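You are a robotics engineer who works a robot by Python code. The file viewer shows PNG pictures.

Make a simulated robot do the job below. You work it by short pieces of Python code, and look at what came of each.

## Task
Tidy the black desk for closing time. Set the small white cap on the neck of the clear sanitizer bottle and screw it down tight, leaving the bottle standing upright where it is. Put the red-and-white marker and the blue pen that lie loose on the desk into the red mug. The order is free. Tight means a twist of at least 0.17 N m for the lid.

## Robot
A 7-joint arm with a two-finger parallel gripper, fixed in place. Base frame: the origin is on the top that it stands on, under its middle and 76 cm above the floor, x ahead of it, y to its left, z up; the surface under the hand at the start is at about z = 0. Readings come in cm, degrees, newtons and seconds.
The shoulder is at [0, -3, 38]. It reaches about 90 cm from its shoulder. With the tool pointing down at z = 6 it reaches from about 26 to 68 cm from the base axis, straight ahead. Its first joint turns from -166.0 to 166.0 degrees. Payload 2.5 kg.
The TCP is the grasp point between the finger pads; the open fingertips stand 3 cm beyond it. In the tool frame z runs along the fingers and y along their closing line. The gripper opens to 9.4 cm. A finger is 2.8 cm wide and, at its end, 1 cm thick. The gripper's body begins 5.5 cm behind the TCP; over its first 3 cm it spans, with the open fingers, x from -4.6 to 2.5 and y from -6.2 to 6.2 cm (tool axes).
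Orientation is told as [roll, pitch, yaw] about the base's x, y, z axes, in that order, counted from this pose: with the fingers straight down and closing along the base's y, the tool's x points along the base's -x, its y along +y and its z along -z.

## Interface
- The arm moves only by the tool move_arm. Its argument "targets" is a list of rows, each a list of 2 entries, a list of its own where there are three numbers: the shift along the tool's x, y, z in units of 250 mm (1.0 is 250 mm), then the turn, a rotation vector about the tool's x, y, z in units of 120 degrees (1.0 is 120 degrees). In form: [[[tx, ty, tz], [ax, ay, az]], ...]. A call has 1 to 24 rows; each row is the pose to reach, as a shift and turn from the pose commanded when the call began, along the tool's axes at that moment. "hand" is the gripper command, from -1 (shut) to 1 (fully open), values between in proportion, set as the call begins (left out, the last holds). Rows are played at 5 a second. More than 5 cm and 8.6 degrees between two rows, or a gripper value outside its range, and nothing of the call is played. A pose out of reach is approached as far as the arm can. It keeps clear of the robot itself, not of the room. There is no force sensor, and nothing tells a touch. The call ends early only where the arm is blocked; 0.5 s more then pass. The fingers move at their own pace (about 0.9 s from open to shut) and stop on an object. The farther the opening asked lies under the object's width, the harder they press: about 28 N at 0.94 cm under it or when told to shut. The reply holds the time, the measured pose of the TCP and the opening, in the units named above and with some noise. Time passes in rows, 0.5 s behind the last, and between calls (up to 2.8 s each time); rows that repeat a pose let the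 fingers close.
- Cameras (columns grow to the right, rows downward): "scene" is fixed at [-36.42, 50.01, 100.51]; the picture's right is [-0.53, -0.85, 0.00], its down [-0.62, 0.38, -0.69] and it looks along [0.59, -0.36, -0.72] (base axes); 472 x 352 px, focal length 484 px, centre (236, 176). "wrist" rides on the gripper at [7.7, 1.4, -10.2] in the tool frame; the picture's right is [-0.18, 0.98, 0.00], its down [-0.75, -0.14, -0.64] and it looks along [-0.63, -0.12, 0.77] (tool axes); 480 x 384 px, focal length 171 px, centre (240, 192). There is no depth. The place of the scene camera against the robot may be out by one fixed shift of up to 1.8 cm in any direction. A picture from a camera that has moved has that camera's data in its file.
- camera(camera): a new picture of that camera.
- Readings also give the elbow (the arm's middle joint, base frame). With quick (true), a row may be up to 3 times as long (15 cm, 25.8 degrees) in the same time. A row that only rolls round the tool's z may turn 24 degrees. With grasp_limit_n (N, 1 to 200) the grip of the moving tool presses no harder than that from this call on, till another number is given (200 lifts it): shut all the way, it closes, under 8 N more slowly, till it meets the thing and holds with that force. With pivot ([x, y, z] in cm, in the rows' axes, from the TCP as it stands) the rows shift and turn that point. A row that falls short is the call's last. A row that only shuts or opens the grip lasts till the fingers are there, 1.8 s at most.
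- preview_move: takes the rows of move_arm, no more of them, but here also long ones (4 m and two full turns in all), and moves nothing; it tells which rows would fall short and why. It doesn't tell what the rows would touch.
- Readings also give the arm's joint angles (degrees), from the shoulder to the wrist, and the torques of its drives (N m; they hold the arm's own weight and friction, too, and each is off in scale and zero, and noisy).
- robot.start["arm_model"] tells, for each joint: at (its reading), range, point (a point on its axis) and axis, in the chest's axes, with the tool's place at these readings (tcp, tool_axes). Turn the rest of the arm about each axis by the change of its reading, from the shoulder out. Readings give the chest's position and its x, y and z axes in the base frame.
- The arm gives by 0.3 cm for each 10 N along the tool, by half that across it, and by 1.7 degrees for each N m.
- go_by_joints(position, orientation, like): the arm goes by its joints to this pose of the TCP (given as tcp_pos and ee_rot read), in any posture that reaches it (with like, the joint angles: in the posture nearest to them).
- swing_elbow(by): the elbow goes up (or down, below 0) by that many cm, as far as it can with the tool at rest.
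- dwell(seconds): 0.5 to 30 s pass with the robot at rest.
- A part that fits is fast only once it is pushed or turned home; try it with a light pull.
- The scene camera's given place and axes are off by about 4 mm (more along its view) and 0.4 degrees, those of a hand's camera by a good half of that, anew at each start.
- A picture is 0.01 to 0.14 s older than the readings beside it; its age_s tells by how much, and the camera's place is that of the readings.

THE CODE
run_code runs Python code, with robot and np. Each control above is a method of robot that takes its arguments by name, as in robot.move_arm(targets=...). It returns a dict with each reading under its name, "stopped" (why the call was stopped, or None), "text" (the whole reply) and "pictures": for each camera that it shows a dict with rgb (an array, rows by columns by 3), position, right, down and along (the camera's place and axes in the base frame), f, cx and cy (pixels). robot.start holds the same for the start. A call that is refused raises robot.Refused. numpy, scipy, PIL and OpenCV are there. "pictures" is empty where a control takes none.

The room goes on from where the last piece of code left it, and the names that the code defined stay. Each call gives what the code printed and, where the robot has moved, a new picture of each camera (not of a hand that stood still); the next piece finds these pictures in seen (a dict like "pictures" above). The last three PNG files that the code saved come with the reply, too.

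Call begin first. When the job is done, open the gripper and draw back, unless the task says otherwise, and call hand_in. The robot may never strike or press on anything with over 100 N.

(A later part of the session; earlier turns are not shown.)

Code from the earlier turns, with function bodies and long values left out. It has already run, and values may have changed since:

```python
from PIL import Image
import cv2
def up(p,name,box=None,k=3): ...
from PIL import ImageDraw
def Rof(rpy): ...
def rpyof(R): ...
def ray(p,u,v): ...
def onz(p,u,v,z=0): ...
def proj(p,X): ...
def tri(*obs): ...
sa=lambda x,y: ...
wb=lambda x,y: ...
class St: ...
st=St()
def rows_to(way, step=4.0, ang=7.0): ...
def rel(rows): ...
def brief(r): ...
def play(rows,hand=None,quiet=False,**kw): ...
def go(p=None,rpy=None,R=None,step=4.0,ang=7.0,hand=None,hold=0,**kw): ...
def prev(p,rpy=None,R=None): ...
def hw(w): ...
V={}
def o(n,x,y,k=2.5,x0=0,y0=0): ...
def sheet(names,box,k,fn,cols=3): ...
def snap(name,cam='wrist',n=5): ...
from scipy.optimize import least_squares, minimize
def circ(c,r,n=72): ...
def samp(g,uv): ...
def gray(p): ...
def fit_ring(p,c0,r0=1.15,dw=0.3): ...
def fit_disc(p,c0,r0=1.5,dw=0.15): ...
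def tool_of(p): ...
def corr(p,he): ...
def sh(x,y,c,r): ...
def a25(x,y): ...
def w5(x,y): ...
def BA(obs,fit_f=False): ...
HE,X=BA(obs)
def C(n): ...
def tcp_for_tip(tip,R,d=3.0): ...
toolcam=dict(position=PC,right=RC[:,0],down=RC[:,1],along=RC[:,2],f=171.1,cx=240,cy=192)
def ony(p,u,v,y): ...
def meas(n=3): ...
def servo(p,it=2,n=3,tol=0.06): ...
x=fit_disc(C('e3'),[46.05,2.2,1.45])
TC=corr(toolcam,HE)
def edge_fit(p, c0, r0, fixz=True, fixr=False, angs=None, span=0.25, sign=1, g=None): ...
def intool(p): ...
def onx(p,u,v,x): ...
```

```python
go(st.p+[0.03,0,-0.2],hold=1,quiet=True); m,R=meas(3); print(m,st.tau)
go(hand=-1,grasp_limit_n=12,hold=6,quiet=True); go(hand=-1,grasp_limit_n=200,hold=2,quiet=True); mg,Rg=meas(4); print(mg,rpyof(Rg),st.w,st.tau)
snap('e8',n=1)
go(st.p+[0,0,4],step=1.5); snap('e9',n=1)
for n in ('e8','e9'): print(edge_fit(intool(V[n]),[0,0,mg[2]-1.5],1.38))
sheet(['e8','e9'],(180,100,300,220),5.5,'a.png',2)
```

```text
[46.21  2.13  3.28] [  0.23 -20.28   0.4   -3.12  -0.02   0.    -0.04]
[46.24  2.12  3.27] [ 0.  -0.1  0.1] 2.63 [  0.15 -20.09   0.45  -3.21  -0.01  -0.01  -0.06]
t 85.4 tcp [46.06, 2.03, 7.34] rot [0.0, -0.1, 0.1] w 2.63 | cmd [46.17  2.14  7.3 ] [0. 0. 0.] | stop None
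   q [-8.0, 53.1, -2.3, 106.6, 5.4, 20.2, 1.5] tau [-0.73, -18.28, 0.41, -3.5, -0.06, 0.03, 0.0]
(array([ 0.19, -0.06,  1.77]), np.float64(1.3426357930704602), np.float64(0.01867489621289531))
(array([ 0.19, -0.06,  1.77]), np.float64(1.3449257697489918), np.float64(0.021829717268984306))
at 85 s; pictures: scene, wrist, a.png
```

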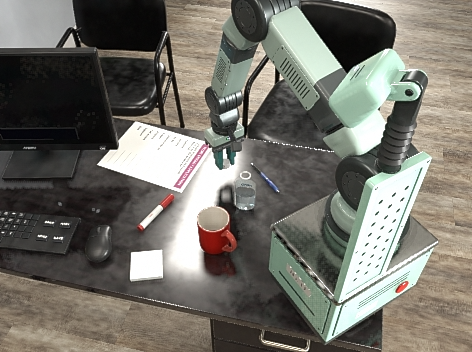

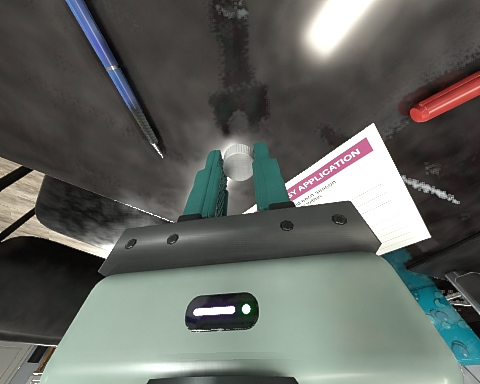

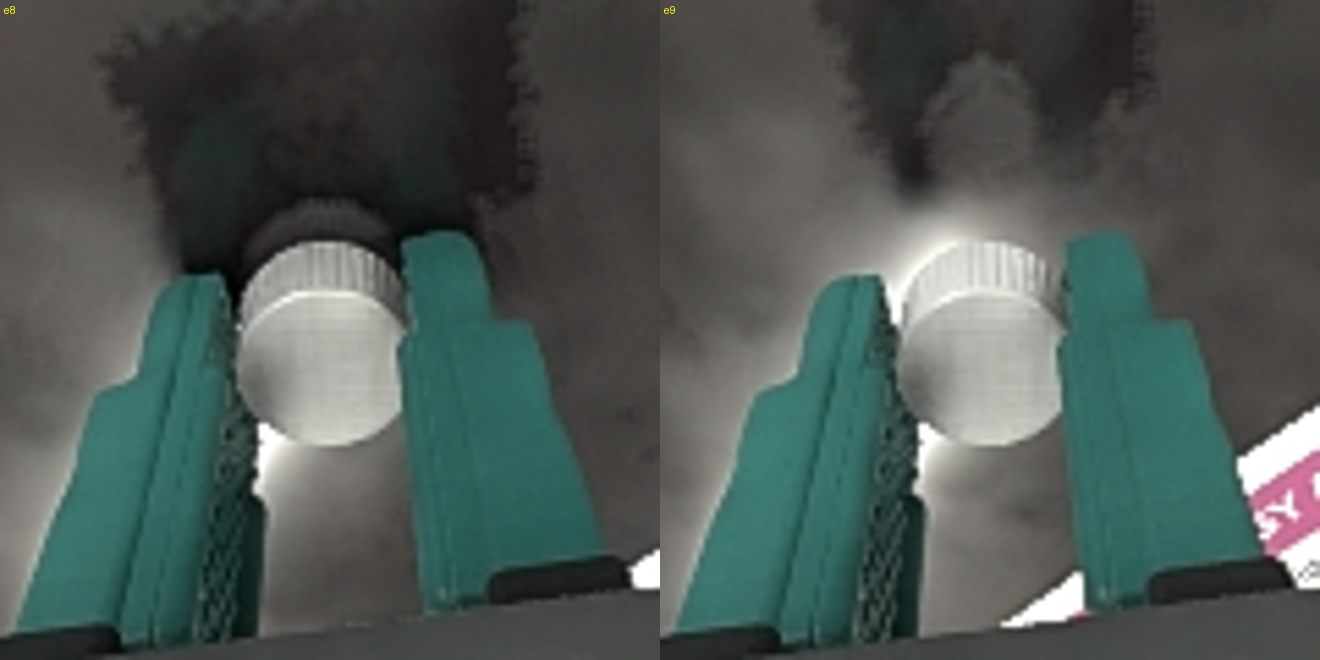

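```python
go([46.2,2.2,20],step=3); go([33.72,3.18,20],step=3); snap('f0',n=1)
go(rpy=[0,0,70]); snap('f1',n=1); r=go(rpy=[0,0,140]); m,R=meas(4); snap('f2',n=1); print(m,rpyof(R),r['text'])
def neckfit(p,z=11.65,angs=None):
    a=edge_fit(p,[33.72,3.18,z],1.4,span=.2,angs=angs); b=edge_fit(p,a[0],1.08,span=.2,sign=-1,angs=angs); return a,b
for n in ('f0','f1','f2','d1','c45','c135','b-135','b-45'): print(n,neckfit(C(n)))
sheet(['f0','f1','f2'],(180,80,300,200),4.5,'a.png',3)
```

```text
t 86.9 tcp [46.34, 2.31, 20.35] rot [0.0, -0.1, 0.1] w 2.63 | cmd [46.2  2.2 20. ] [0. 0. 0.] | stop None
   q [-9.6, 36.7, -4.1, 108.0, 4.2, 35.3, 2.9] tau [0.65, -17.39, 0.46, -5.29, 0.06, 0.02, -0.1]
t 88.2 tcp [33.68, 3.36, 19.96] rot [0.0, -0.2, 0.1] w 2.63 | cmd [33.72  3.18 20.  ] [0. 0. 0.] | stop None
   q [-14.1, 25.4, -3.8, 133.5, 4.6, 20.9, 6.4] tau [-0.01, -13.16, 0.65, -3.57, 0.03, 0.0, -0.07]
t 90.7 tcp [33.79, 3.17, 19.91] rot [0.0, 0.0, 70.1] w 2.63 | cmd [33.72  3.18 20.  ] [ 0.  0. 70.] | stop None
   q [2.1, 26.3, 14.3, 133.2, -16.9, 22.0, -43.5] tau [-0.22, -13.47, 1.65, -3.57, -0.1, 0.0, -0.01]
t 93.1 tcp [33.7, 3.06, 19.86] rot [0.0, 0.0, 140.2] w 2.63 | cmd [33.72  3.18 20.  ] [  0.   0. 140.] | stop None
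   q [17.4, 29.5, 32.1, 133.2, -36.9, 26.0, -94.8] tau [0.14, -12.84, 2.75, -4.01, -0.08, 0.14, -0.13]
[33.71  3.04 19.86] [  0.     0.08 140.03] t: 93.1
tcp_pos: [33.7, 3.06, 19.86]
ee_rot: [0.0, 0.0, 140.2]
width: 2.63
joint angles: [17.4, 29.5, 32.1, 133.2, -36.9, 26.0, -94.8]
joint torques: [0.14, -12.84, 2.75, -4.01, -0.08, 0.14, -0.13]
elbow: [20.58, -7.2, 68.15]
joints allow a turn about the tool's z of: [360.0, -110.0]
chest position: [0.08, 0.02, 38.05]
chest axes: [[1.0, 0.0, 0.0], [0.0, 1.0, 0.0], [0.0, 0.0, 1.0]]
f0 ((array([33.66,  3.12, 11.65]), np.float64(1.4141513188841344), np.float64(0.013313548029690425)), (array([33.64,  3.13, 11.65]), np.float64(1.0377232885780512), np.float64(0.014311194443477171)))
f1 ((array([33.66,  3.07, 11.65]), np.float64(1.411550675961139), np.float64(0.013536712370761816)), (array([33.63,  3.07, 11.65]), np.float64(1.0336212445037547), np.float64(0.017796814990318266)))
f2 ((array([33.89,  3.13, 11.65]), np.float64(1.3992643859848053), np.float64(0.012623275557605673)), (array([33.88,  3.14, 11.65]), np.float64(1.0417269522106285), np.float64(0.019308709699108917)))
d1 ((array([33.72,  3.24, 11.65]), np.float64(1.4210378861345965), np.float64(0.007288644942150424)), (array([33.72,  3.27, 11.65]), np.float64(1.0944858794398795), np.float64(0.00994270656455698)))
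c45 ((array([33.65,  3.21, 11.65]), np.float64(1.4147687008803236), np.float64(0.011663725779994194)), (array([33.63,  3.21, 11.65]), np.float64(1.0338757492835413), np.float64(0.012817871260571989)))
c135 ((array([33.79,  3.05, 11.65]), np.float64(1.4117101204218092), np.float64(0.013088231464162048)), (array([33.79,  3.05, 11.65]), np.float64(1.0410700211728219), np.float64(0.014206448449727183)))
b-135 ((array([33.69,  3.14, 11.65]), np.float64(1.4210343006155268), np.float64(0.0124736443508503)), (array([33.71,  3.17, 11.65]), np.float64(1.0495051141636749), np.float64(0.011050938822711576)))
b-45 ((array([33.72,  3.17, 11.65]), np.float64(1.4111988013656525), np.float64(0.011136739738182633)), (array([33.72,  3.19, 11.65]), np.float64(1.047588179717321), np.float64(0.019139594316865738)))
at 95 s; pictures: scene, wrist, a.png
```

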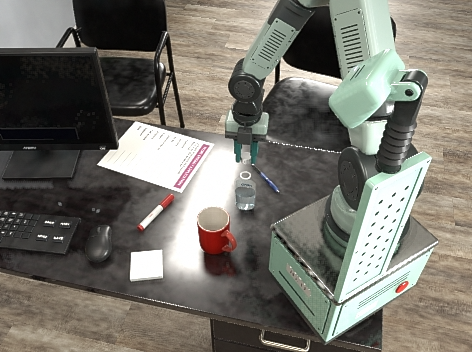

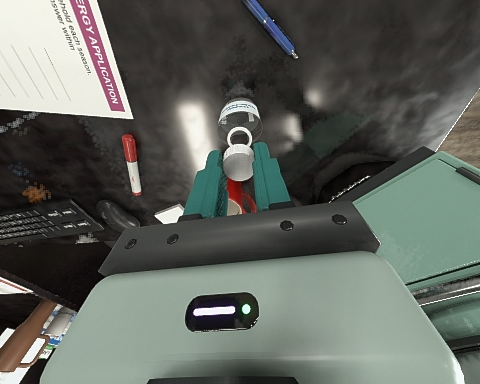

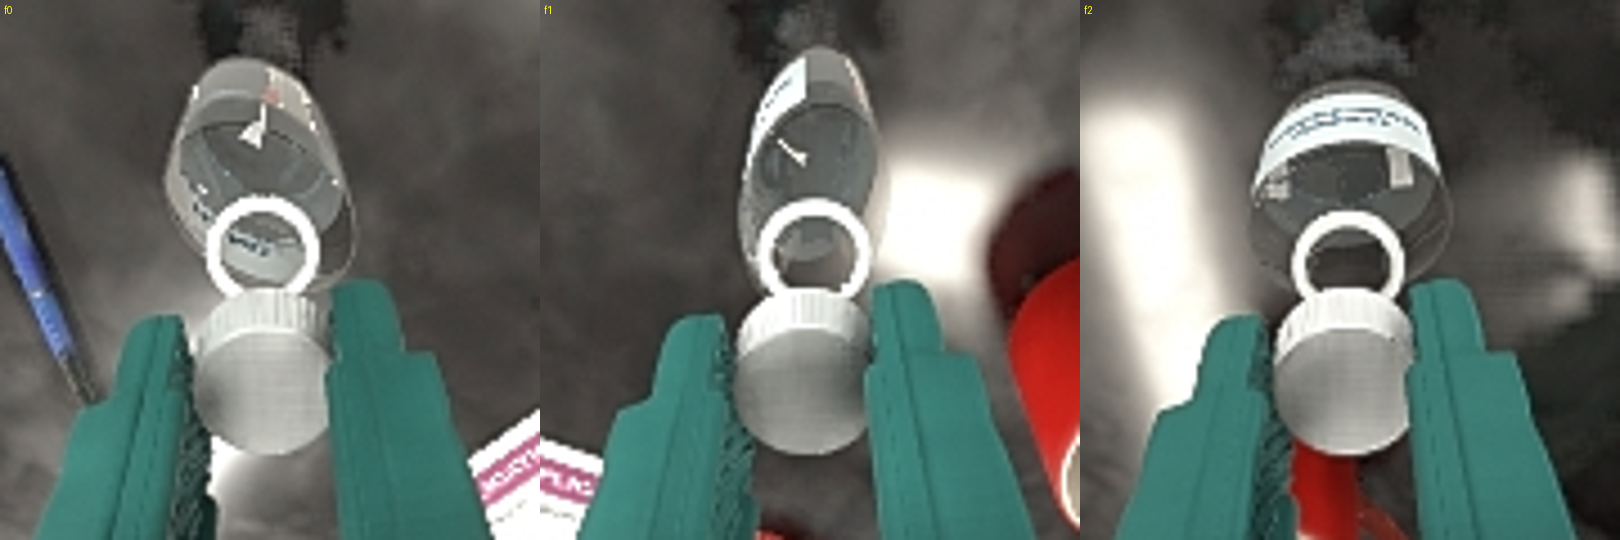

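```python
off=np.array([0.15,0,0])
neck=np.array([33.76,3.13,11.6])
def tgt(z,R=None): 
    R=st.R if R is None else R
    return np.array([neck[0],neck[1],z])-R@off
go(tgt(17.5)+[0,.1,.1],step=1.3,quiet=True); m,R=servo(tgt(17.5),1); snap('g1',n=1); m1=m
go(st.p+[0,0,-1.3],step=.7,quiet=True); m,R=servo(tgt(16.2),1); snap('g2',n=1); m2=m
near=np.arange(-70,71,4)
print('cap bottom',edge_fit(intool(V['e8']),[.15,0,3.27],1.44,fixr=True,angs=np.arange(-50,51,4),span=.2))
for n,m in (('g1',m1),('g2',m2)):
    print(n,'lip in tool',edge_fit(intool(V[n]),[.15,0,m[2]-11.6],1.41,fixr=True,angs=near,span=.25),edge_fit(intool(V[n]),[.15,0,m[2]-11.6],1.41,angs=near,span=.25))
    print('   world',edge_fit(C(n),neck,1.41,fixr=True,angs=near+320,span=.25))
sheet(['g1','g2'],(200,105,280,195),8,'a.png',2)
up(snap('s5','scene',1),'b.png',(215,130,285,220),10)
```

```text
at [33.82  3.37 17.37] [  0.     0.1  140.03] want [33.65  3.23 17.5 ] cmd [33.81  3.44 17.64] tau [  0.42 -14.     2.65  -3.16  -0.    -0.    -0.06] w 2.63
at [33.88  3.23 16.48] [  0.2   0.1 140.1] want [33.65  3.23 16.2 ] cmd [33.66  3.23 15.91] tau [ 0.94 -7.21  0.54 -0.04 -0.14  0.09 -0.07] w 2.63
cap bottom (array([ 0.11, -0.04,  3.27]), 1.44, np.float64(0.00883480521137281))
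g1 lip in tool (array([0.08, 0.18, 5.77]), 1.41, np.float64(0.011978570172412772)) (array([0.11, 0.18, 5.77]), np.float64(1.3886132143889351), np.float64(0.009774677000558007))
   world (array([33.72,  3.11, 11.6 ]), 1.41, np.float64(0.012334475419989221))
g2 lip in tool (array([0.04, 0.15, 4.88]), 1.41, np.float64(0.011465956799953991)) (array([0.1 , 0.16, 4.88]), np.float64(1.3613425511339228), np.float64(0.011862566596883672))
   world (array([33.92,  3.11, 11.6 ]), 1.41, np.float64(0.01244830229745586))
at 104 s; pictures: scene, wrist, a.png, b.png
```

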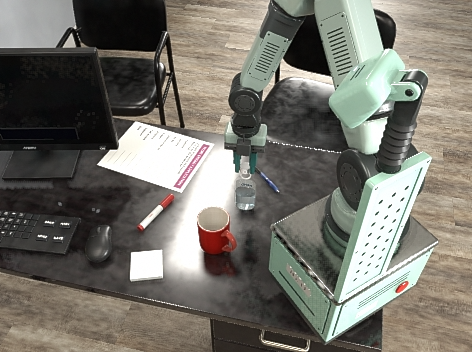

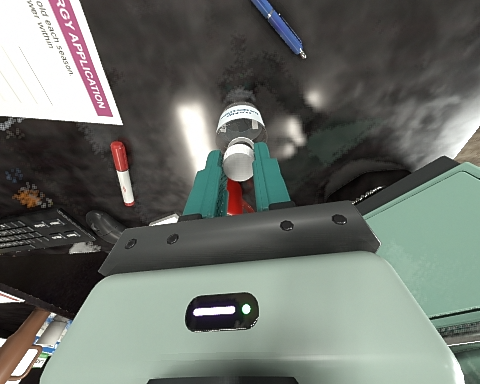

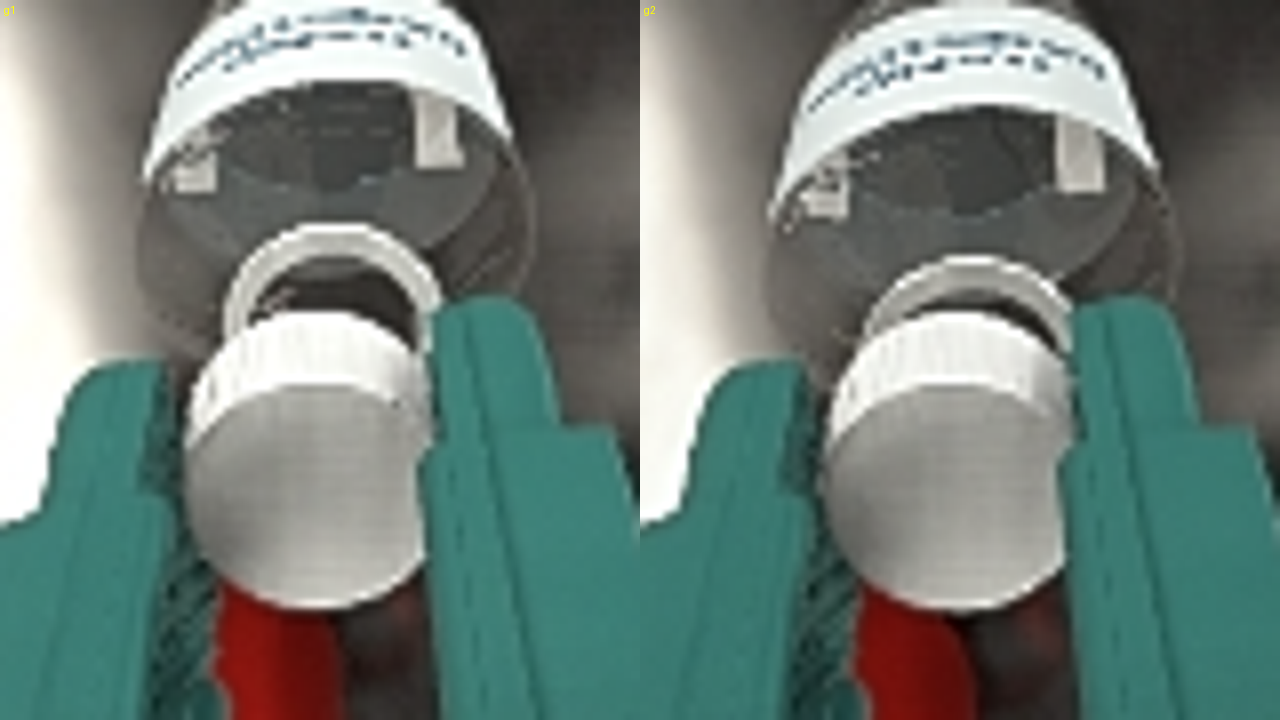

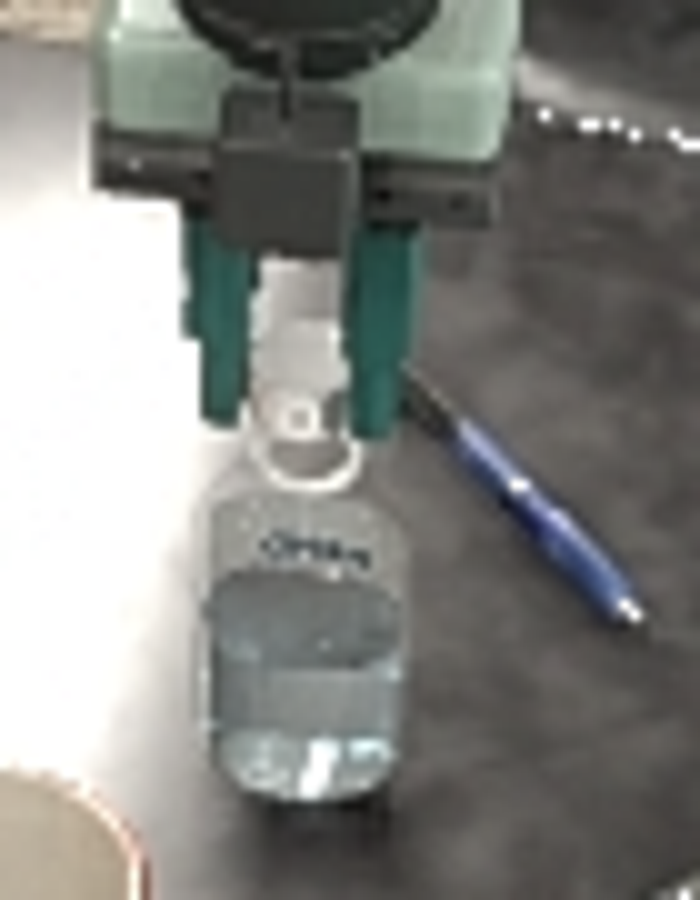

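```python
go(st.p+[0,0,0.7],step=.35,quiet=True); m,R=meas(3); print(m,st.p,st.tau); snap('g3',n=1)
go(st.p+[0,0,3],step=1,quiet=True); m,R=meas(3); print(m,st.p,st.tau); snap('g4',n=1)
print(neckfit(C('g4'))); print(edge_fit(intool(V['g4']),[.15,0,1.77],1.35))
def enh(p,box,k,lo=30,hi=170):
    a=np.clip((p['rgb'].astype(float)-lo)/(hi-lo),0,1)*255
    return Image.fromarray(a.astype(np.uint8)).crop(box).resize((int((box[2]-box[0])*k),int((box[3]-box[1])*k)),Image.BICUBIC)
S=Image.new('RGB',(1400,1000))
for i,n in enumerate(('c135','b-45','b-135')): S.paste(enh(V[n],(213,105,271,165),8),(466*i,0))
S.paste(enh(V['e4'],(60,120,160,220),5),(0,490)); S.paste(enh(V['a1'],(110,110,175,165),7),(500,490)); S.paste(enh(V['s4'],(228,158,264,198),12),(960,490))
S.save('a.png')
```

```text
[33.73  3.21 16.51] [33.66  3.23 16.61] [  0.4  -12.51   2.14  -1.91  -0.05   0.07  -0.04]
[33.63  3.22 19.41] [33.66  3.23 19.61] [  0.11 -13.07   2.97  -3.34  -0.07  -0.01   0.01]
((array([33.82,  3.09, 11.65]), np.float64(1.4022339518200784), np.float64(0.013428779357173903)), (array([33.81,  3.11, 11.65]), np.float64(1.0461893539968212), np.float64(0.013363171350948555)))
(array([ 0.23, -0.02,  1.77]), np.float64(1.409465314802989), np.float64(0.028990174416531955))
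at 108 s; pictures: scene, wrist, a.png
```

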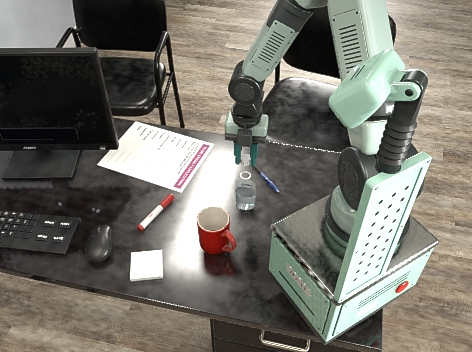

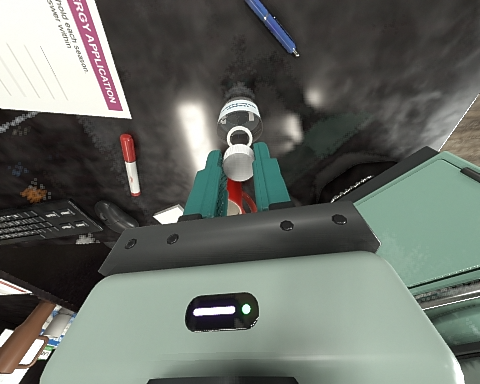

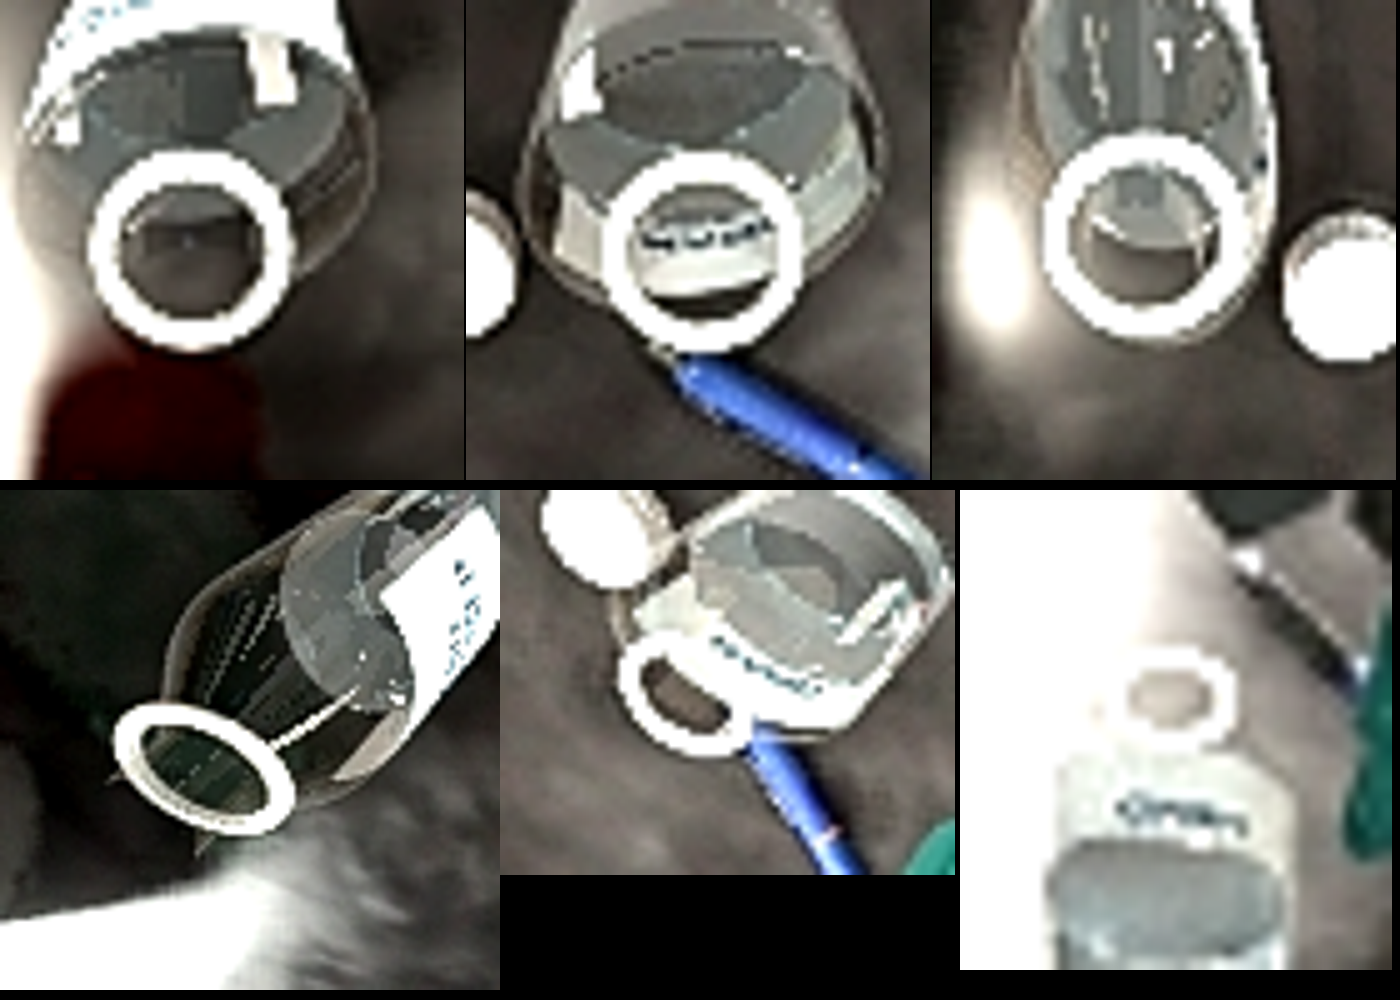

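```python
def axis_closest(p,u,v,xy):
    o_,d=ray(p,u,v); t=((np.array(xy)-o_[:2])@d[:2])/(d[:2]@d[:2]); X_=o_+t*d; return X_,np.linalg.norm(X_[:2]-xy)
print(edge_fit(C('e4'),[33.73,3.14,11.65],1.41))
for uv in ((81.5,177.1),(98.9,192.1)): print(axis_closest(C('e4'),*uv,np.array([33.73,3.14])))
# closer side view: hand beside the bottle, neck off to one side of the fingers
go([33.7,3.2,22],quiet=True); go([43,-2,22],quiet=True); go([43,-2,12],step=2.5); snap('g5',n=1)
uv=proj(C('g5'),[33.73,3.14,12.3]); print(uv)
u,v=uv.astype(int); enh(V['g5'],(u-50,v-45,u+50,v+45),10,20,200).save('a.png')
```

```text
(array([33.9 ,  3.23, 11.65]), np.float64(1.421342758634444), np.float64(0.021894770224575755))
(array([33.41,  3.96, 12.69]), np.float64(0.8786667502140371))
(array([34.07,  2.48, 13.01]), np.float64(0.7417870307577905))
t 111.1 tcp [43.02, -2.13, 12.27] rot [0.1, 0.1, 140.0] w 2.63 | cmd [43. -2. 12.] [  0.   0. 140.] | stop None
   q [18.0, 46.7, 24.1, 115.5, -42.0, 26.5, -102.1] tau [-0.78, -18.78, 2.89, -2.71, -0.08, -0.17, 0.0]
[273.42 252.87]
at 111 s; pictures: scene, wrist, a.png
```

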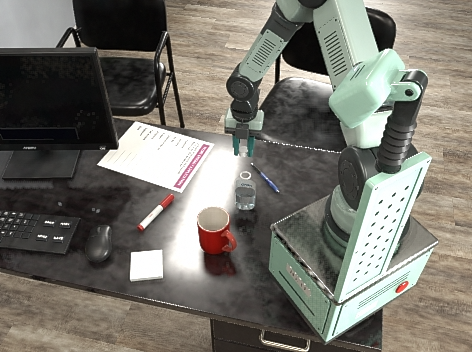

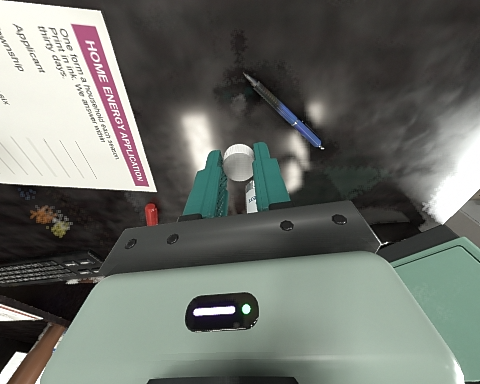

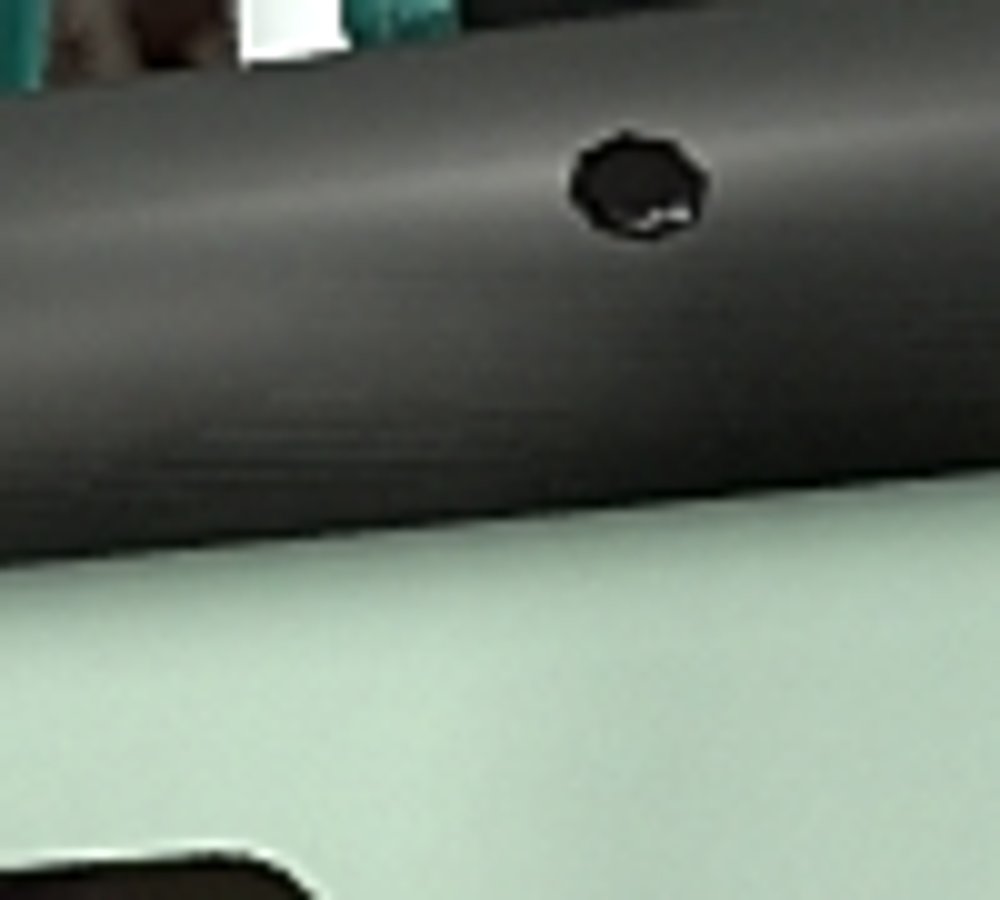

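```python
go([43,-2,20],quiet=True); go([37.0,12.2,20],quiet=True); go([37.0,12.2,10.5],step=2.5); snap('g5',n=1)
uv=proj(C('g5'),[33.73,3.14,12.3]); print(uv)
u,v=uv.astype(int); bx=(u-55,v-50,u+55,v+50); im=enh(V['g5'],bx,10,20,200)
d=ImageDraw.Draw(im)
cc=edge_fit(C('g5'),[33.73,3.14,11.65],1.41);print(cc)
for z,rr in ((13.1,1.1),):
    for q in (proj(C('g5'),circ([cc[0][0],cc[0][1],z],rr,24))+.5-bx[:2])*10: d.ellipse([q[0]-2,q[1]-2,q[0]+2,q[1]+2],fill=(255,0,0))
im.save('a.png'); print(bx)
```

```text
t 114.5 tcp [37.16, 12.05, 10.38] rot [0.1, 0.1, 140.1] w 2.63 | cmd [37.  12.2 10.5] [  0.   0. 140.] | stop None
   q [-6.3, 46.6, 19.2, 121.0, -45.3, 19.7, -76.7] tau [-0.42, -18.28, 2.73, -2.22, -0.14, -0.11, 0.02]
[407.71 123.54]
(array([33.66,  3.14, 11.65]), np.float64(1.437102461582849), np.float64(0.021079234652561563))
(np.int64(352), np.int64(73), np.int64(462), np.int64(173))
at 115 s; pictures: scene, wrist, a.png
```

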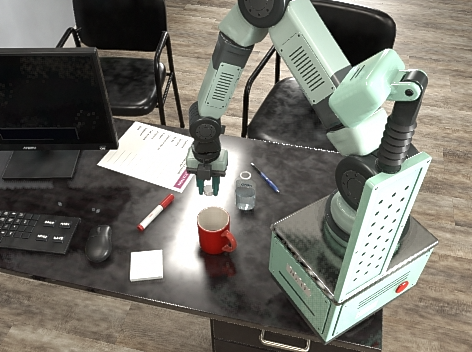

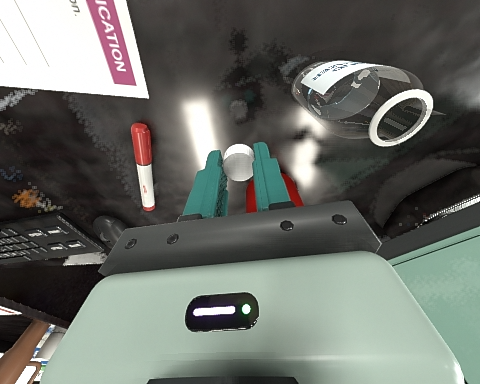

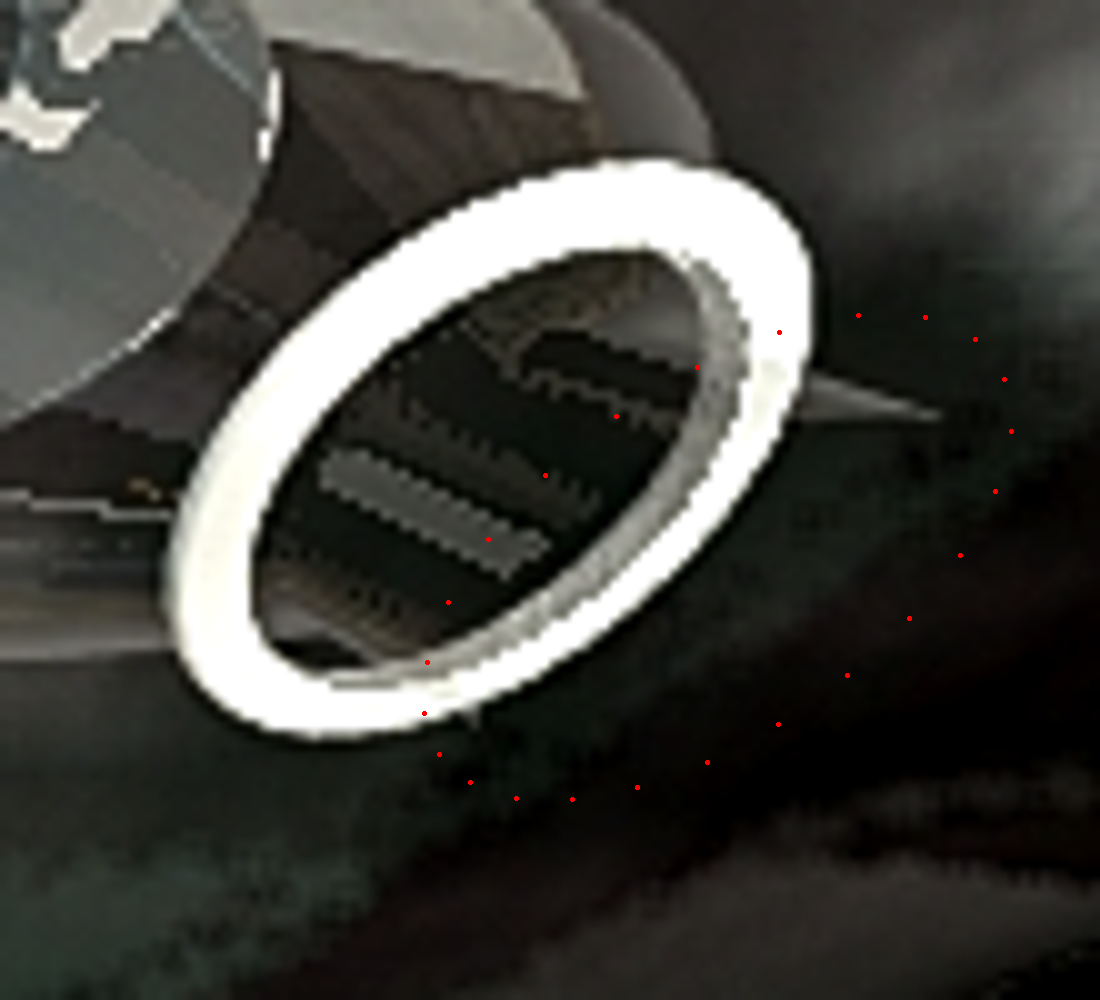

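```python
go([37.0,12.2,20],step=3,quiet=True); neck=np.array([33.73,3.15,11.6]); off=np.array([0.13,0,0])
go(tgt(20),quiet=True); go(tgt(17.3),step=1.0,quiet=True)
CAP=np.array([0.13,-0.05])
def look(name,n=3):
    m,R=meas(n); snap(name,n=1)
    c,_,e=edge_fit(intool(V[name]),[.12,0,m[2]-11.6],1.41,fixr=True,angs=np.arange(-60,61,4),span=.25)
    er=(R.T@(neck-m))[:2]-off[:2]
    print(name,'tcp',m,'cmd',st.p,'err cam',c[:2]-CAP,'(%.3f)'%e,'err read',er,'tau',st.tau)
    return m,c[:2]-CAP,er
for i in range(5):
    m,ec,er=look('h%d'%i)
    e=np.array([.5*(ec[0]+er[0]),.8*ec[1]+.2*er[1],0])
    if np.linalg.norm(e)<0.05: break
    go(st.p+st.R@e*0.8,quiet=True)
sheet(['h%d'%i],(200,105,280,195),8,'a.png',1)
```

```text
h0 tcp [33.67  3.16 17.2 ] cmd [33.63  3.23 17.3 ] err cam [ 0.   -0.02] (0.015) err read [-0.09 -0.05] tau [  0.17 -13.94   2.56  -2.66  -0.04  -0.01  -0.06]
h1 tcp [33.67  3.16 17.2 ] cmd [33.62  3.27 17.3 ] err cam [ 0.   -0.02] (0.014) err read [-0.09 -0.05] tau [  0.3  -13.58   2.47  -2.84  -0.     0.    -0.03]
h2 tcp [33.59  3.41 17.17] cmd [33.6   3.31 17.3 ] err cam [0.04 0.09] (0.014) err read [0.13 0.09] tau [  0.08 -14.05   2.49  -3.03  -0.05  -0.02  -0.03]
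h3 tcp [33.53  3.21 17.18] cmd [33.61  3.21 17.3 ] err cam [ 0.01 -0.02] (0.014) err read [ 0.05 -0.1 ] tau [  0.04 -13.83   2.73  -2.66  -0.07  -0.04  -0.03]
at 125 s; pictures: scene, wrist, a.png
```

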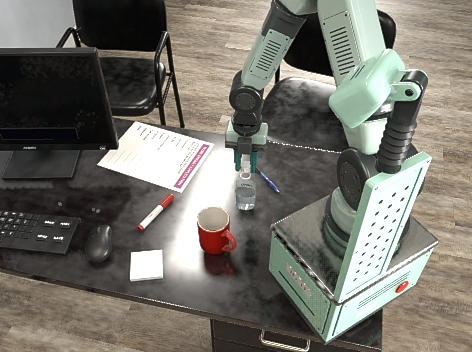

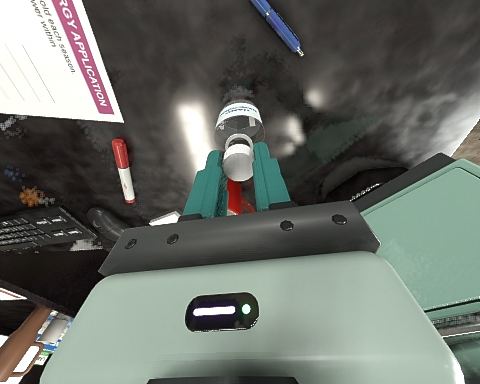

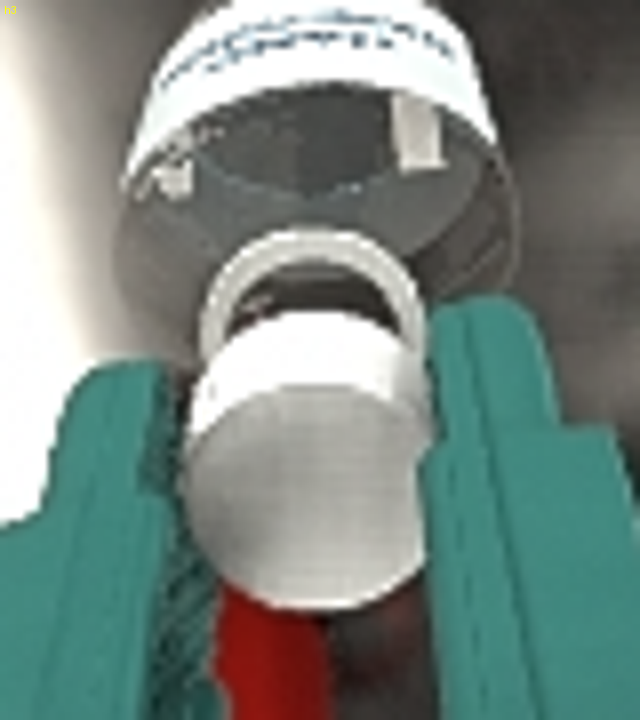

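```python
for i in range(10):
    go(st.p+[0,0,-0.2],quiet=True); m,ec,er=look('i%d'%i,2)
    if st.tau[1]>-12.3: break
    if abs(ec[1])>0.07 and m[2]>16.5: go(st.p+st.R@np.array([0,ec[1]*.7,0]),quiet=True)
sheet(['i%d'%i],(200,105,280,195),8,'a.png',1)
```

```text
i0 tcp [33.74  3.14 17.02] cmd [33.61  3.21 17.1 ] err cam [-0.13 -0.04] (0.017) err read [-0.15 -0.02] tau [  0.05 -13.92   2.47  -3.04   0.     0.05  -0.  ]
i1 tcp [33.45  3.15 16.8 ] cmd [33.61  3.21 16.9 ] err cam [-0.04 -0.15] (0.011) err read [ 0.08 -0.2 ] tau [ -0.   -14.2    2.34  -3.04   0.    -0.02  -0.07]
i2 tcp [33.73  3.21 16.7 ] cmd [33.68  3.29 16.7 ] err cam [-0.05 -0.  ] (0.010) err read [-0.1   0.03] tau [  0.22 -14.22   2.65  -2.91  -0.02  -0.01  -0.07]
i3 tcp [33.66  3.21 16.38] cmd [33.68  3.29 16.5 ] err cam [-0.    0.01] (0.015) err read [-0.05 -0.02] tau [  0.23 -14.     2.62  -2.73  -0.06   0.02  -0.04]
i4 tcp [33.79  3.21 16.37] cmd [33.68  3.29 16.3 ] err cam [-0.17  0.01] (0.013) err read [-0.15  0.07] tau [ -0.04 -13.66   2.42  -3.28  -0.03  -0.04  -0.08]
i5 tcp [33.77  3.16 16.11] cmd [33.68  3.29 16.1 ] err cam [-0.16  0.02] (0.015) err read [-0.16  0.02] tau [  0.2  -14.34   2.64  -2.97  -0.01  -0.03  -0.03]
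i6 tcp [33.9  3.2 15.8] cmd [33.68  3.29 15.9 ] err cam [-0.1   0.09] (0.011) err read [-0.24  0.13] tau [  0.24 -14.34   2.29  -2.83   0.01  -0.09  -0.07]
i7 tcp [33.77  3.33 15.65] cmd [33.68  3.29 15.7 ] err cam [0.02 0.06] (0.021) err read [-0.05  0.15] tau [  0.1  -14.01   3.04  -2.4   -0.07  -0.14  -0.08]
i8 tcp [33.77  3.33 15.65] cmd [33.68  3.29 15.5 ] err cam [0.02 0.07] (0.022) err read [-0.05  0.15] tau [ -0.1  -12.36   2.04  -2.35  -0.08  -0.31   0.01]
i9 tcp [33.77  3.33 15.64] cmd [33.68  3.29 15.3 ] err cam [0.02 0.06] (0.021) err read [-0.05  0.15] tau [ -0.17 -10.41   1.59  -2.13  -0.12  -0.43  -0.07]
at 140 s; pictures: scene, wrist, a.png
```

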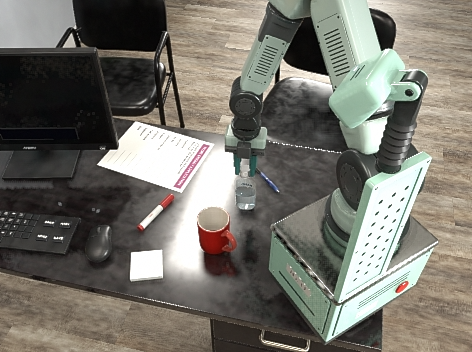

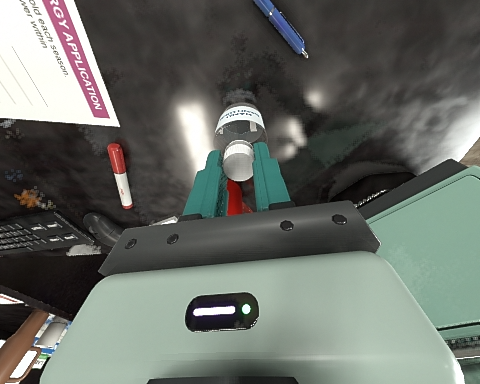

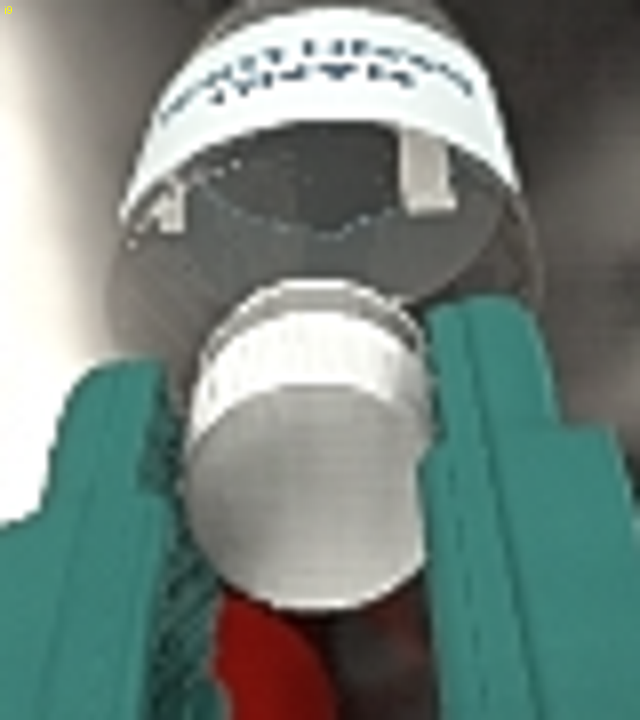

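```python
cen=np.array([33.75,3.19]); st.yaw=140.; st.z=15.3; LOG=[]
def turn(dy,dz=0.,n=2,ang=5.):
    k=max(1,int(np.ceil(abs(dy)/ang))); rows=[]
    for i in range(1,k+1):
        R=Rof([0,0,st.yaw+dy*i/k]); rows.append((np.array([cen[0],cen[1],st.z+dz*i/k])-R@off,R))
    r=play(rows,quiet=True); st.yaw+=dy; st.z+=dz
    m,R=meas(n); name='t%d'%len(LOG); snap(name,n=1); snap(name+'s','scene',1)
    LOG.append((st.yaw,st.z,m,rpyof(R),st.tau.copy(),st.w))
    print(name,'yaw %.0f'%st.yaw,'zc %.2f'%st.z,'cap',m+R@off,'rot',rpyof(R),'tau',st.tau,'w %.2f'%st.w,'q7',st.last['joint angles'][6])
    return name
def topview(name,z=6.0,half=5.5,px=300):
    p=C(name); xs=np.linspace(half,-half,px); G=np.stack(list(np.meshgrid(33.73+xs,3.15+xs,indexing='ij'))+[np.full((px,px),z)],-1)
    uv=proj(p,G).astype(np.float32); return cv2.remap(p['rgb'],uv[...,0],uv[...,1],cv2.INTER_CUBIC)
def report(names,fn='a.png'):
    S=Image.new('RGB',(300*len(names),900))
    for i,n in enumerate(names):
        S.paste(Image.fromarray(V[n]['rgb']).crop((200,95,280,175)).resize((300,300),Image.BICUBIC),(300*i,0))
        S.paste(Image.fromarray(topview(n,8.0)),(300*i,300))
        S.paste(Image.fromarray(V[n+'s']['rgb']).crop((221,165,271,215)).resize((300,300),Image.BICUBIC),(300*i,600))
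        ImageDraw.Draw(S).text((300*i+4,4),n,fill=(255,255,0))
    S.save(fn)
ns=[turn(0)]
for i in range(4):
    ns.append(turn(-20))
    if abs(st.tau[6]+0.06)>0.2: break
report(ns)
```

```text
t0 yaw 140 zc 15.30 cap [33.87  3.25 15.64] rot [  0.2   0.1 140.1] tau [  0.01 -10.62   1.36  -2.17  -0.08  -0.42  -0.08] w 2.63 q7 -87.3
t1 yaw 120 zc 15.30 cap [33.76  3.19 15.58] rot [ -0.2    0.2  120.05] tau [  0.04 -10.89   1.31  -1.98  -0.07  -0.26  -0.07] w 2.63 q7 -73.4
t2 yaw 100 zc 15.30 cap [33.92  3.24 15.53] rot [  0.05   0.25 100.3 ] tau [ -0.34 -10.52   2.23  -1.94   0.12  -0.47  -0.09] w 2.63 q7 -60.2
t3 yaw 80 zc 15.30 cap [33.84  3.18 15.67] rot [-0.1  0.2 80.2] tau [  0.24 -11.62   0.92  -2.46  -0.02  -0.24  -0.03] w 2.63 q7 -47.6
t4 yaw 60 zc 15.30 cap [33.7   3.27 15.56] rot [-0.1 -0.1 59.9] tau [ -0.05 -12.78   0.97  -2.3   -0.06  -0.15  -0.03] w 2.63 q7 -35.5
at 150 s; pictures: scene, wrist, a.png
```

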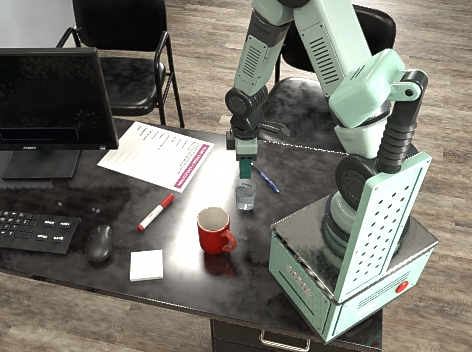

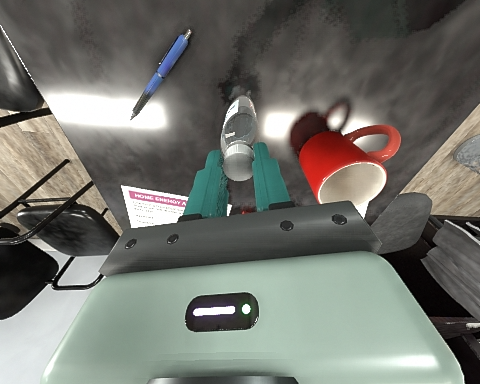

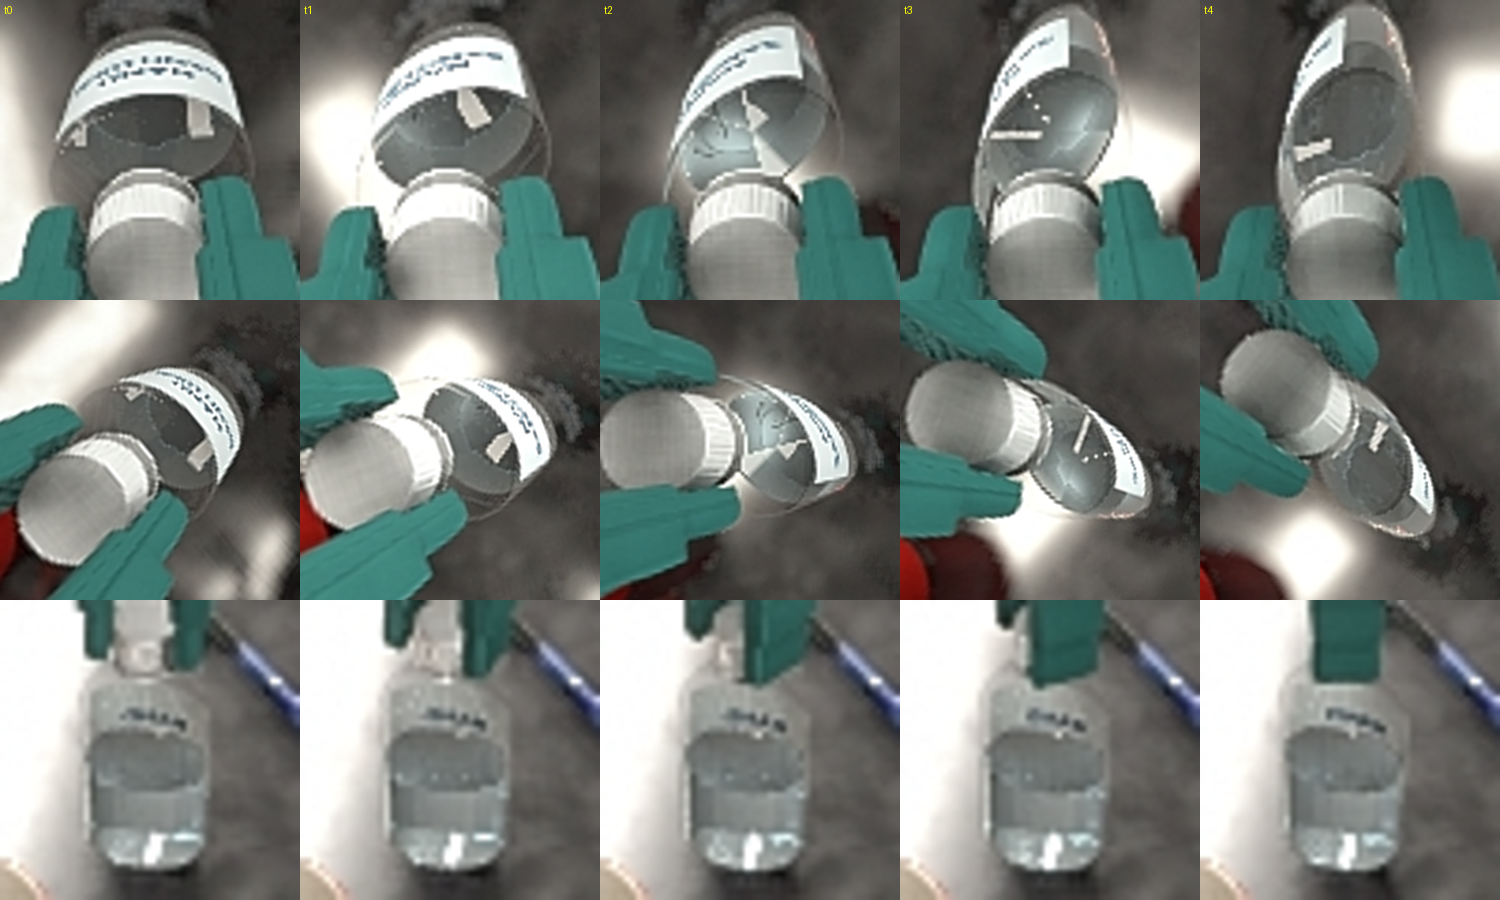

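```python
S=Image.new('RGB',(1440,960))
for i,n in enumerate(('c90','f1','t1','t2','t3','t4')):
    S.paste(Image.fromarray(V[n]['rgb']).crop((210,85,270,145)).resize((480,480),Image.BICUBIC),(480*(i%3),480*(i//3)))
S.save('a.png')
```

```text
at 150 s; pictures: a.png
```

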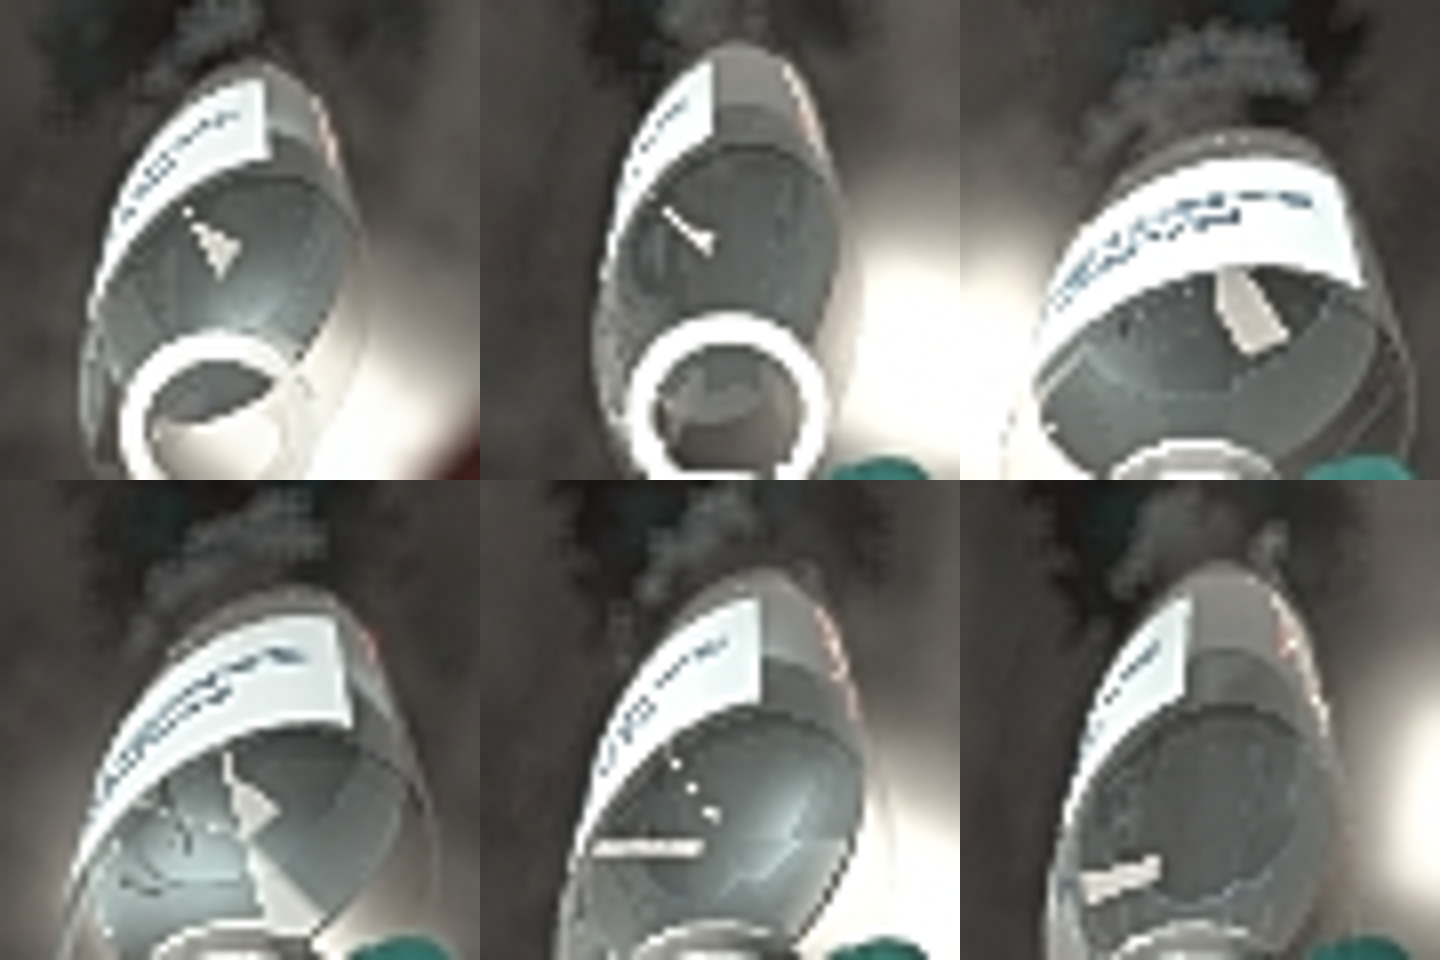

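```python
px=lambda x,y,i:(210+(x-480*(i%3))/8-.5,85+(y-480*(i//3))/8-.5)
top={'c90':px(270,158,0),'f1':px(714,137,1),'t1':px(1365,288,2),'t2':px(353,727,3),'t3':px(761,702,4),'t4':px(1187,695,5)}
bot={'c90':px(265,80,0),'f1':px(714,60,1),'t1':px(1330,172,2),'t2':px(335,617,3),'t3':px(760,596,4),'t4':px(1192,596,5)}
Xt=tri(*[(C(n),*top[n]) for n in ('c90','f1','t1')]);Xb=tri(*[(C(n),*bot[n]) for n in ('c90','f1','t1')]);print(Xt,Xb)
for n in top:
    a=onz(C(n),*top[n],Xt[0][2]);b=onz(C(n),*bot[n],Xb[0][2])
    print(n,a,b,[round(np.degrees(np.arctan2(q[1]-3.15,q[0]-33.73)),1) for q in (a,b)])
```

```text
(array([32.51,  0.68,  7.66]), array([0.08, 0.04, 0.06])) (array([32.52,  0.72,  1.72]), array([0.08, 0.03, 0.06]))
c90 [32.57  0.73  7.66] [32.56  0.79  1.72] [np.float64(-115.5), np.float64(-116.3)]
f1 [32.47  0.69  7.66] [32.5   0.71  1.72] [np.float64(-117.1), np.float64(-116.8)]
t1 [32.49  0.63  7.66] [32.51  0.66  1.72] [np.float64(-116.2), np.float64(-116.1)]
t2 [32.46  0.86  7.66] [32.37  0.86  1.72] [np.float64(-119.0), np.float64(-120.6)]
t3 [32.35  0.88  7.66] [32.25  0.91  1.72] [np.float64(-121.2), np.float64(-123.5)]
t4 [32.14  1.05  7.66] [32.17  1.16  1.72] [np.float64(-127.1), np.float64(-128.0)]
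at 150 s; pictures: none, as the robot has not moved
```

```python
ns=[turn(0,-0.5)]
for i in range(4):
    ns.append(turn(-20,-0.03,ang=4))
    if abs(st.tau[6]+0.06)>0.15: break
report(ns)
```

```text
t5 yaw 60 zc 14.80 cap [33.73  3.25 15.56] rot [-0.1 -0.2 60.1] tau [ 0.56 -7.97  0.08 -0.79 -0.12 -0.18  0.01] w 2.63 q7 -35.6
t6 yaw 40 zc 14.77 cap [33.75  3.17 15.63] rot [ 0.   0.1 40.1] tau [ 0.79 -7.29 -0.09 -0.88 -0.14 -0.44 -0.06] w 2.63 q7 -23.8
t7 yaw 20 zc 14.74 cap [33.77  3.24 15.61] rot [ 0.   0.2 20. ] tau [ 0.32 -7.36  0.23 -1.08 -0.08 -0.61 -0.01] w 2.63 q7 -11.7
t8 yaw 0 zc 14.71 cap [33.72  3.28 15.47] rot [ 0.1 -0.1  0.2] tau [ 1.12 -6.25 -0.82 -0.54 -0.17 -0.7  -0.08] w 2.63 q7 -0.2
t9 yaw -20 zc 14.68 cap [33.69  3.34 15.44] rot [  0.2   -0.3  -19.85] tau [ 0.41 -6.75 -0.26 -0.1  -0.04 -0.35 -0.02] w 2.63 q7 11.7
at 161 s; pictures: scene, wrist, a.png
```

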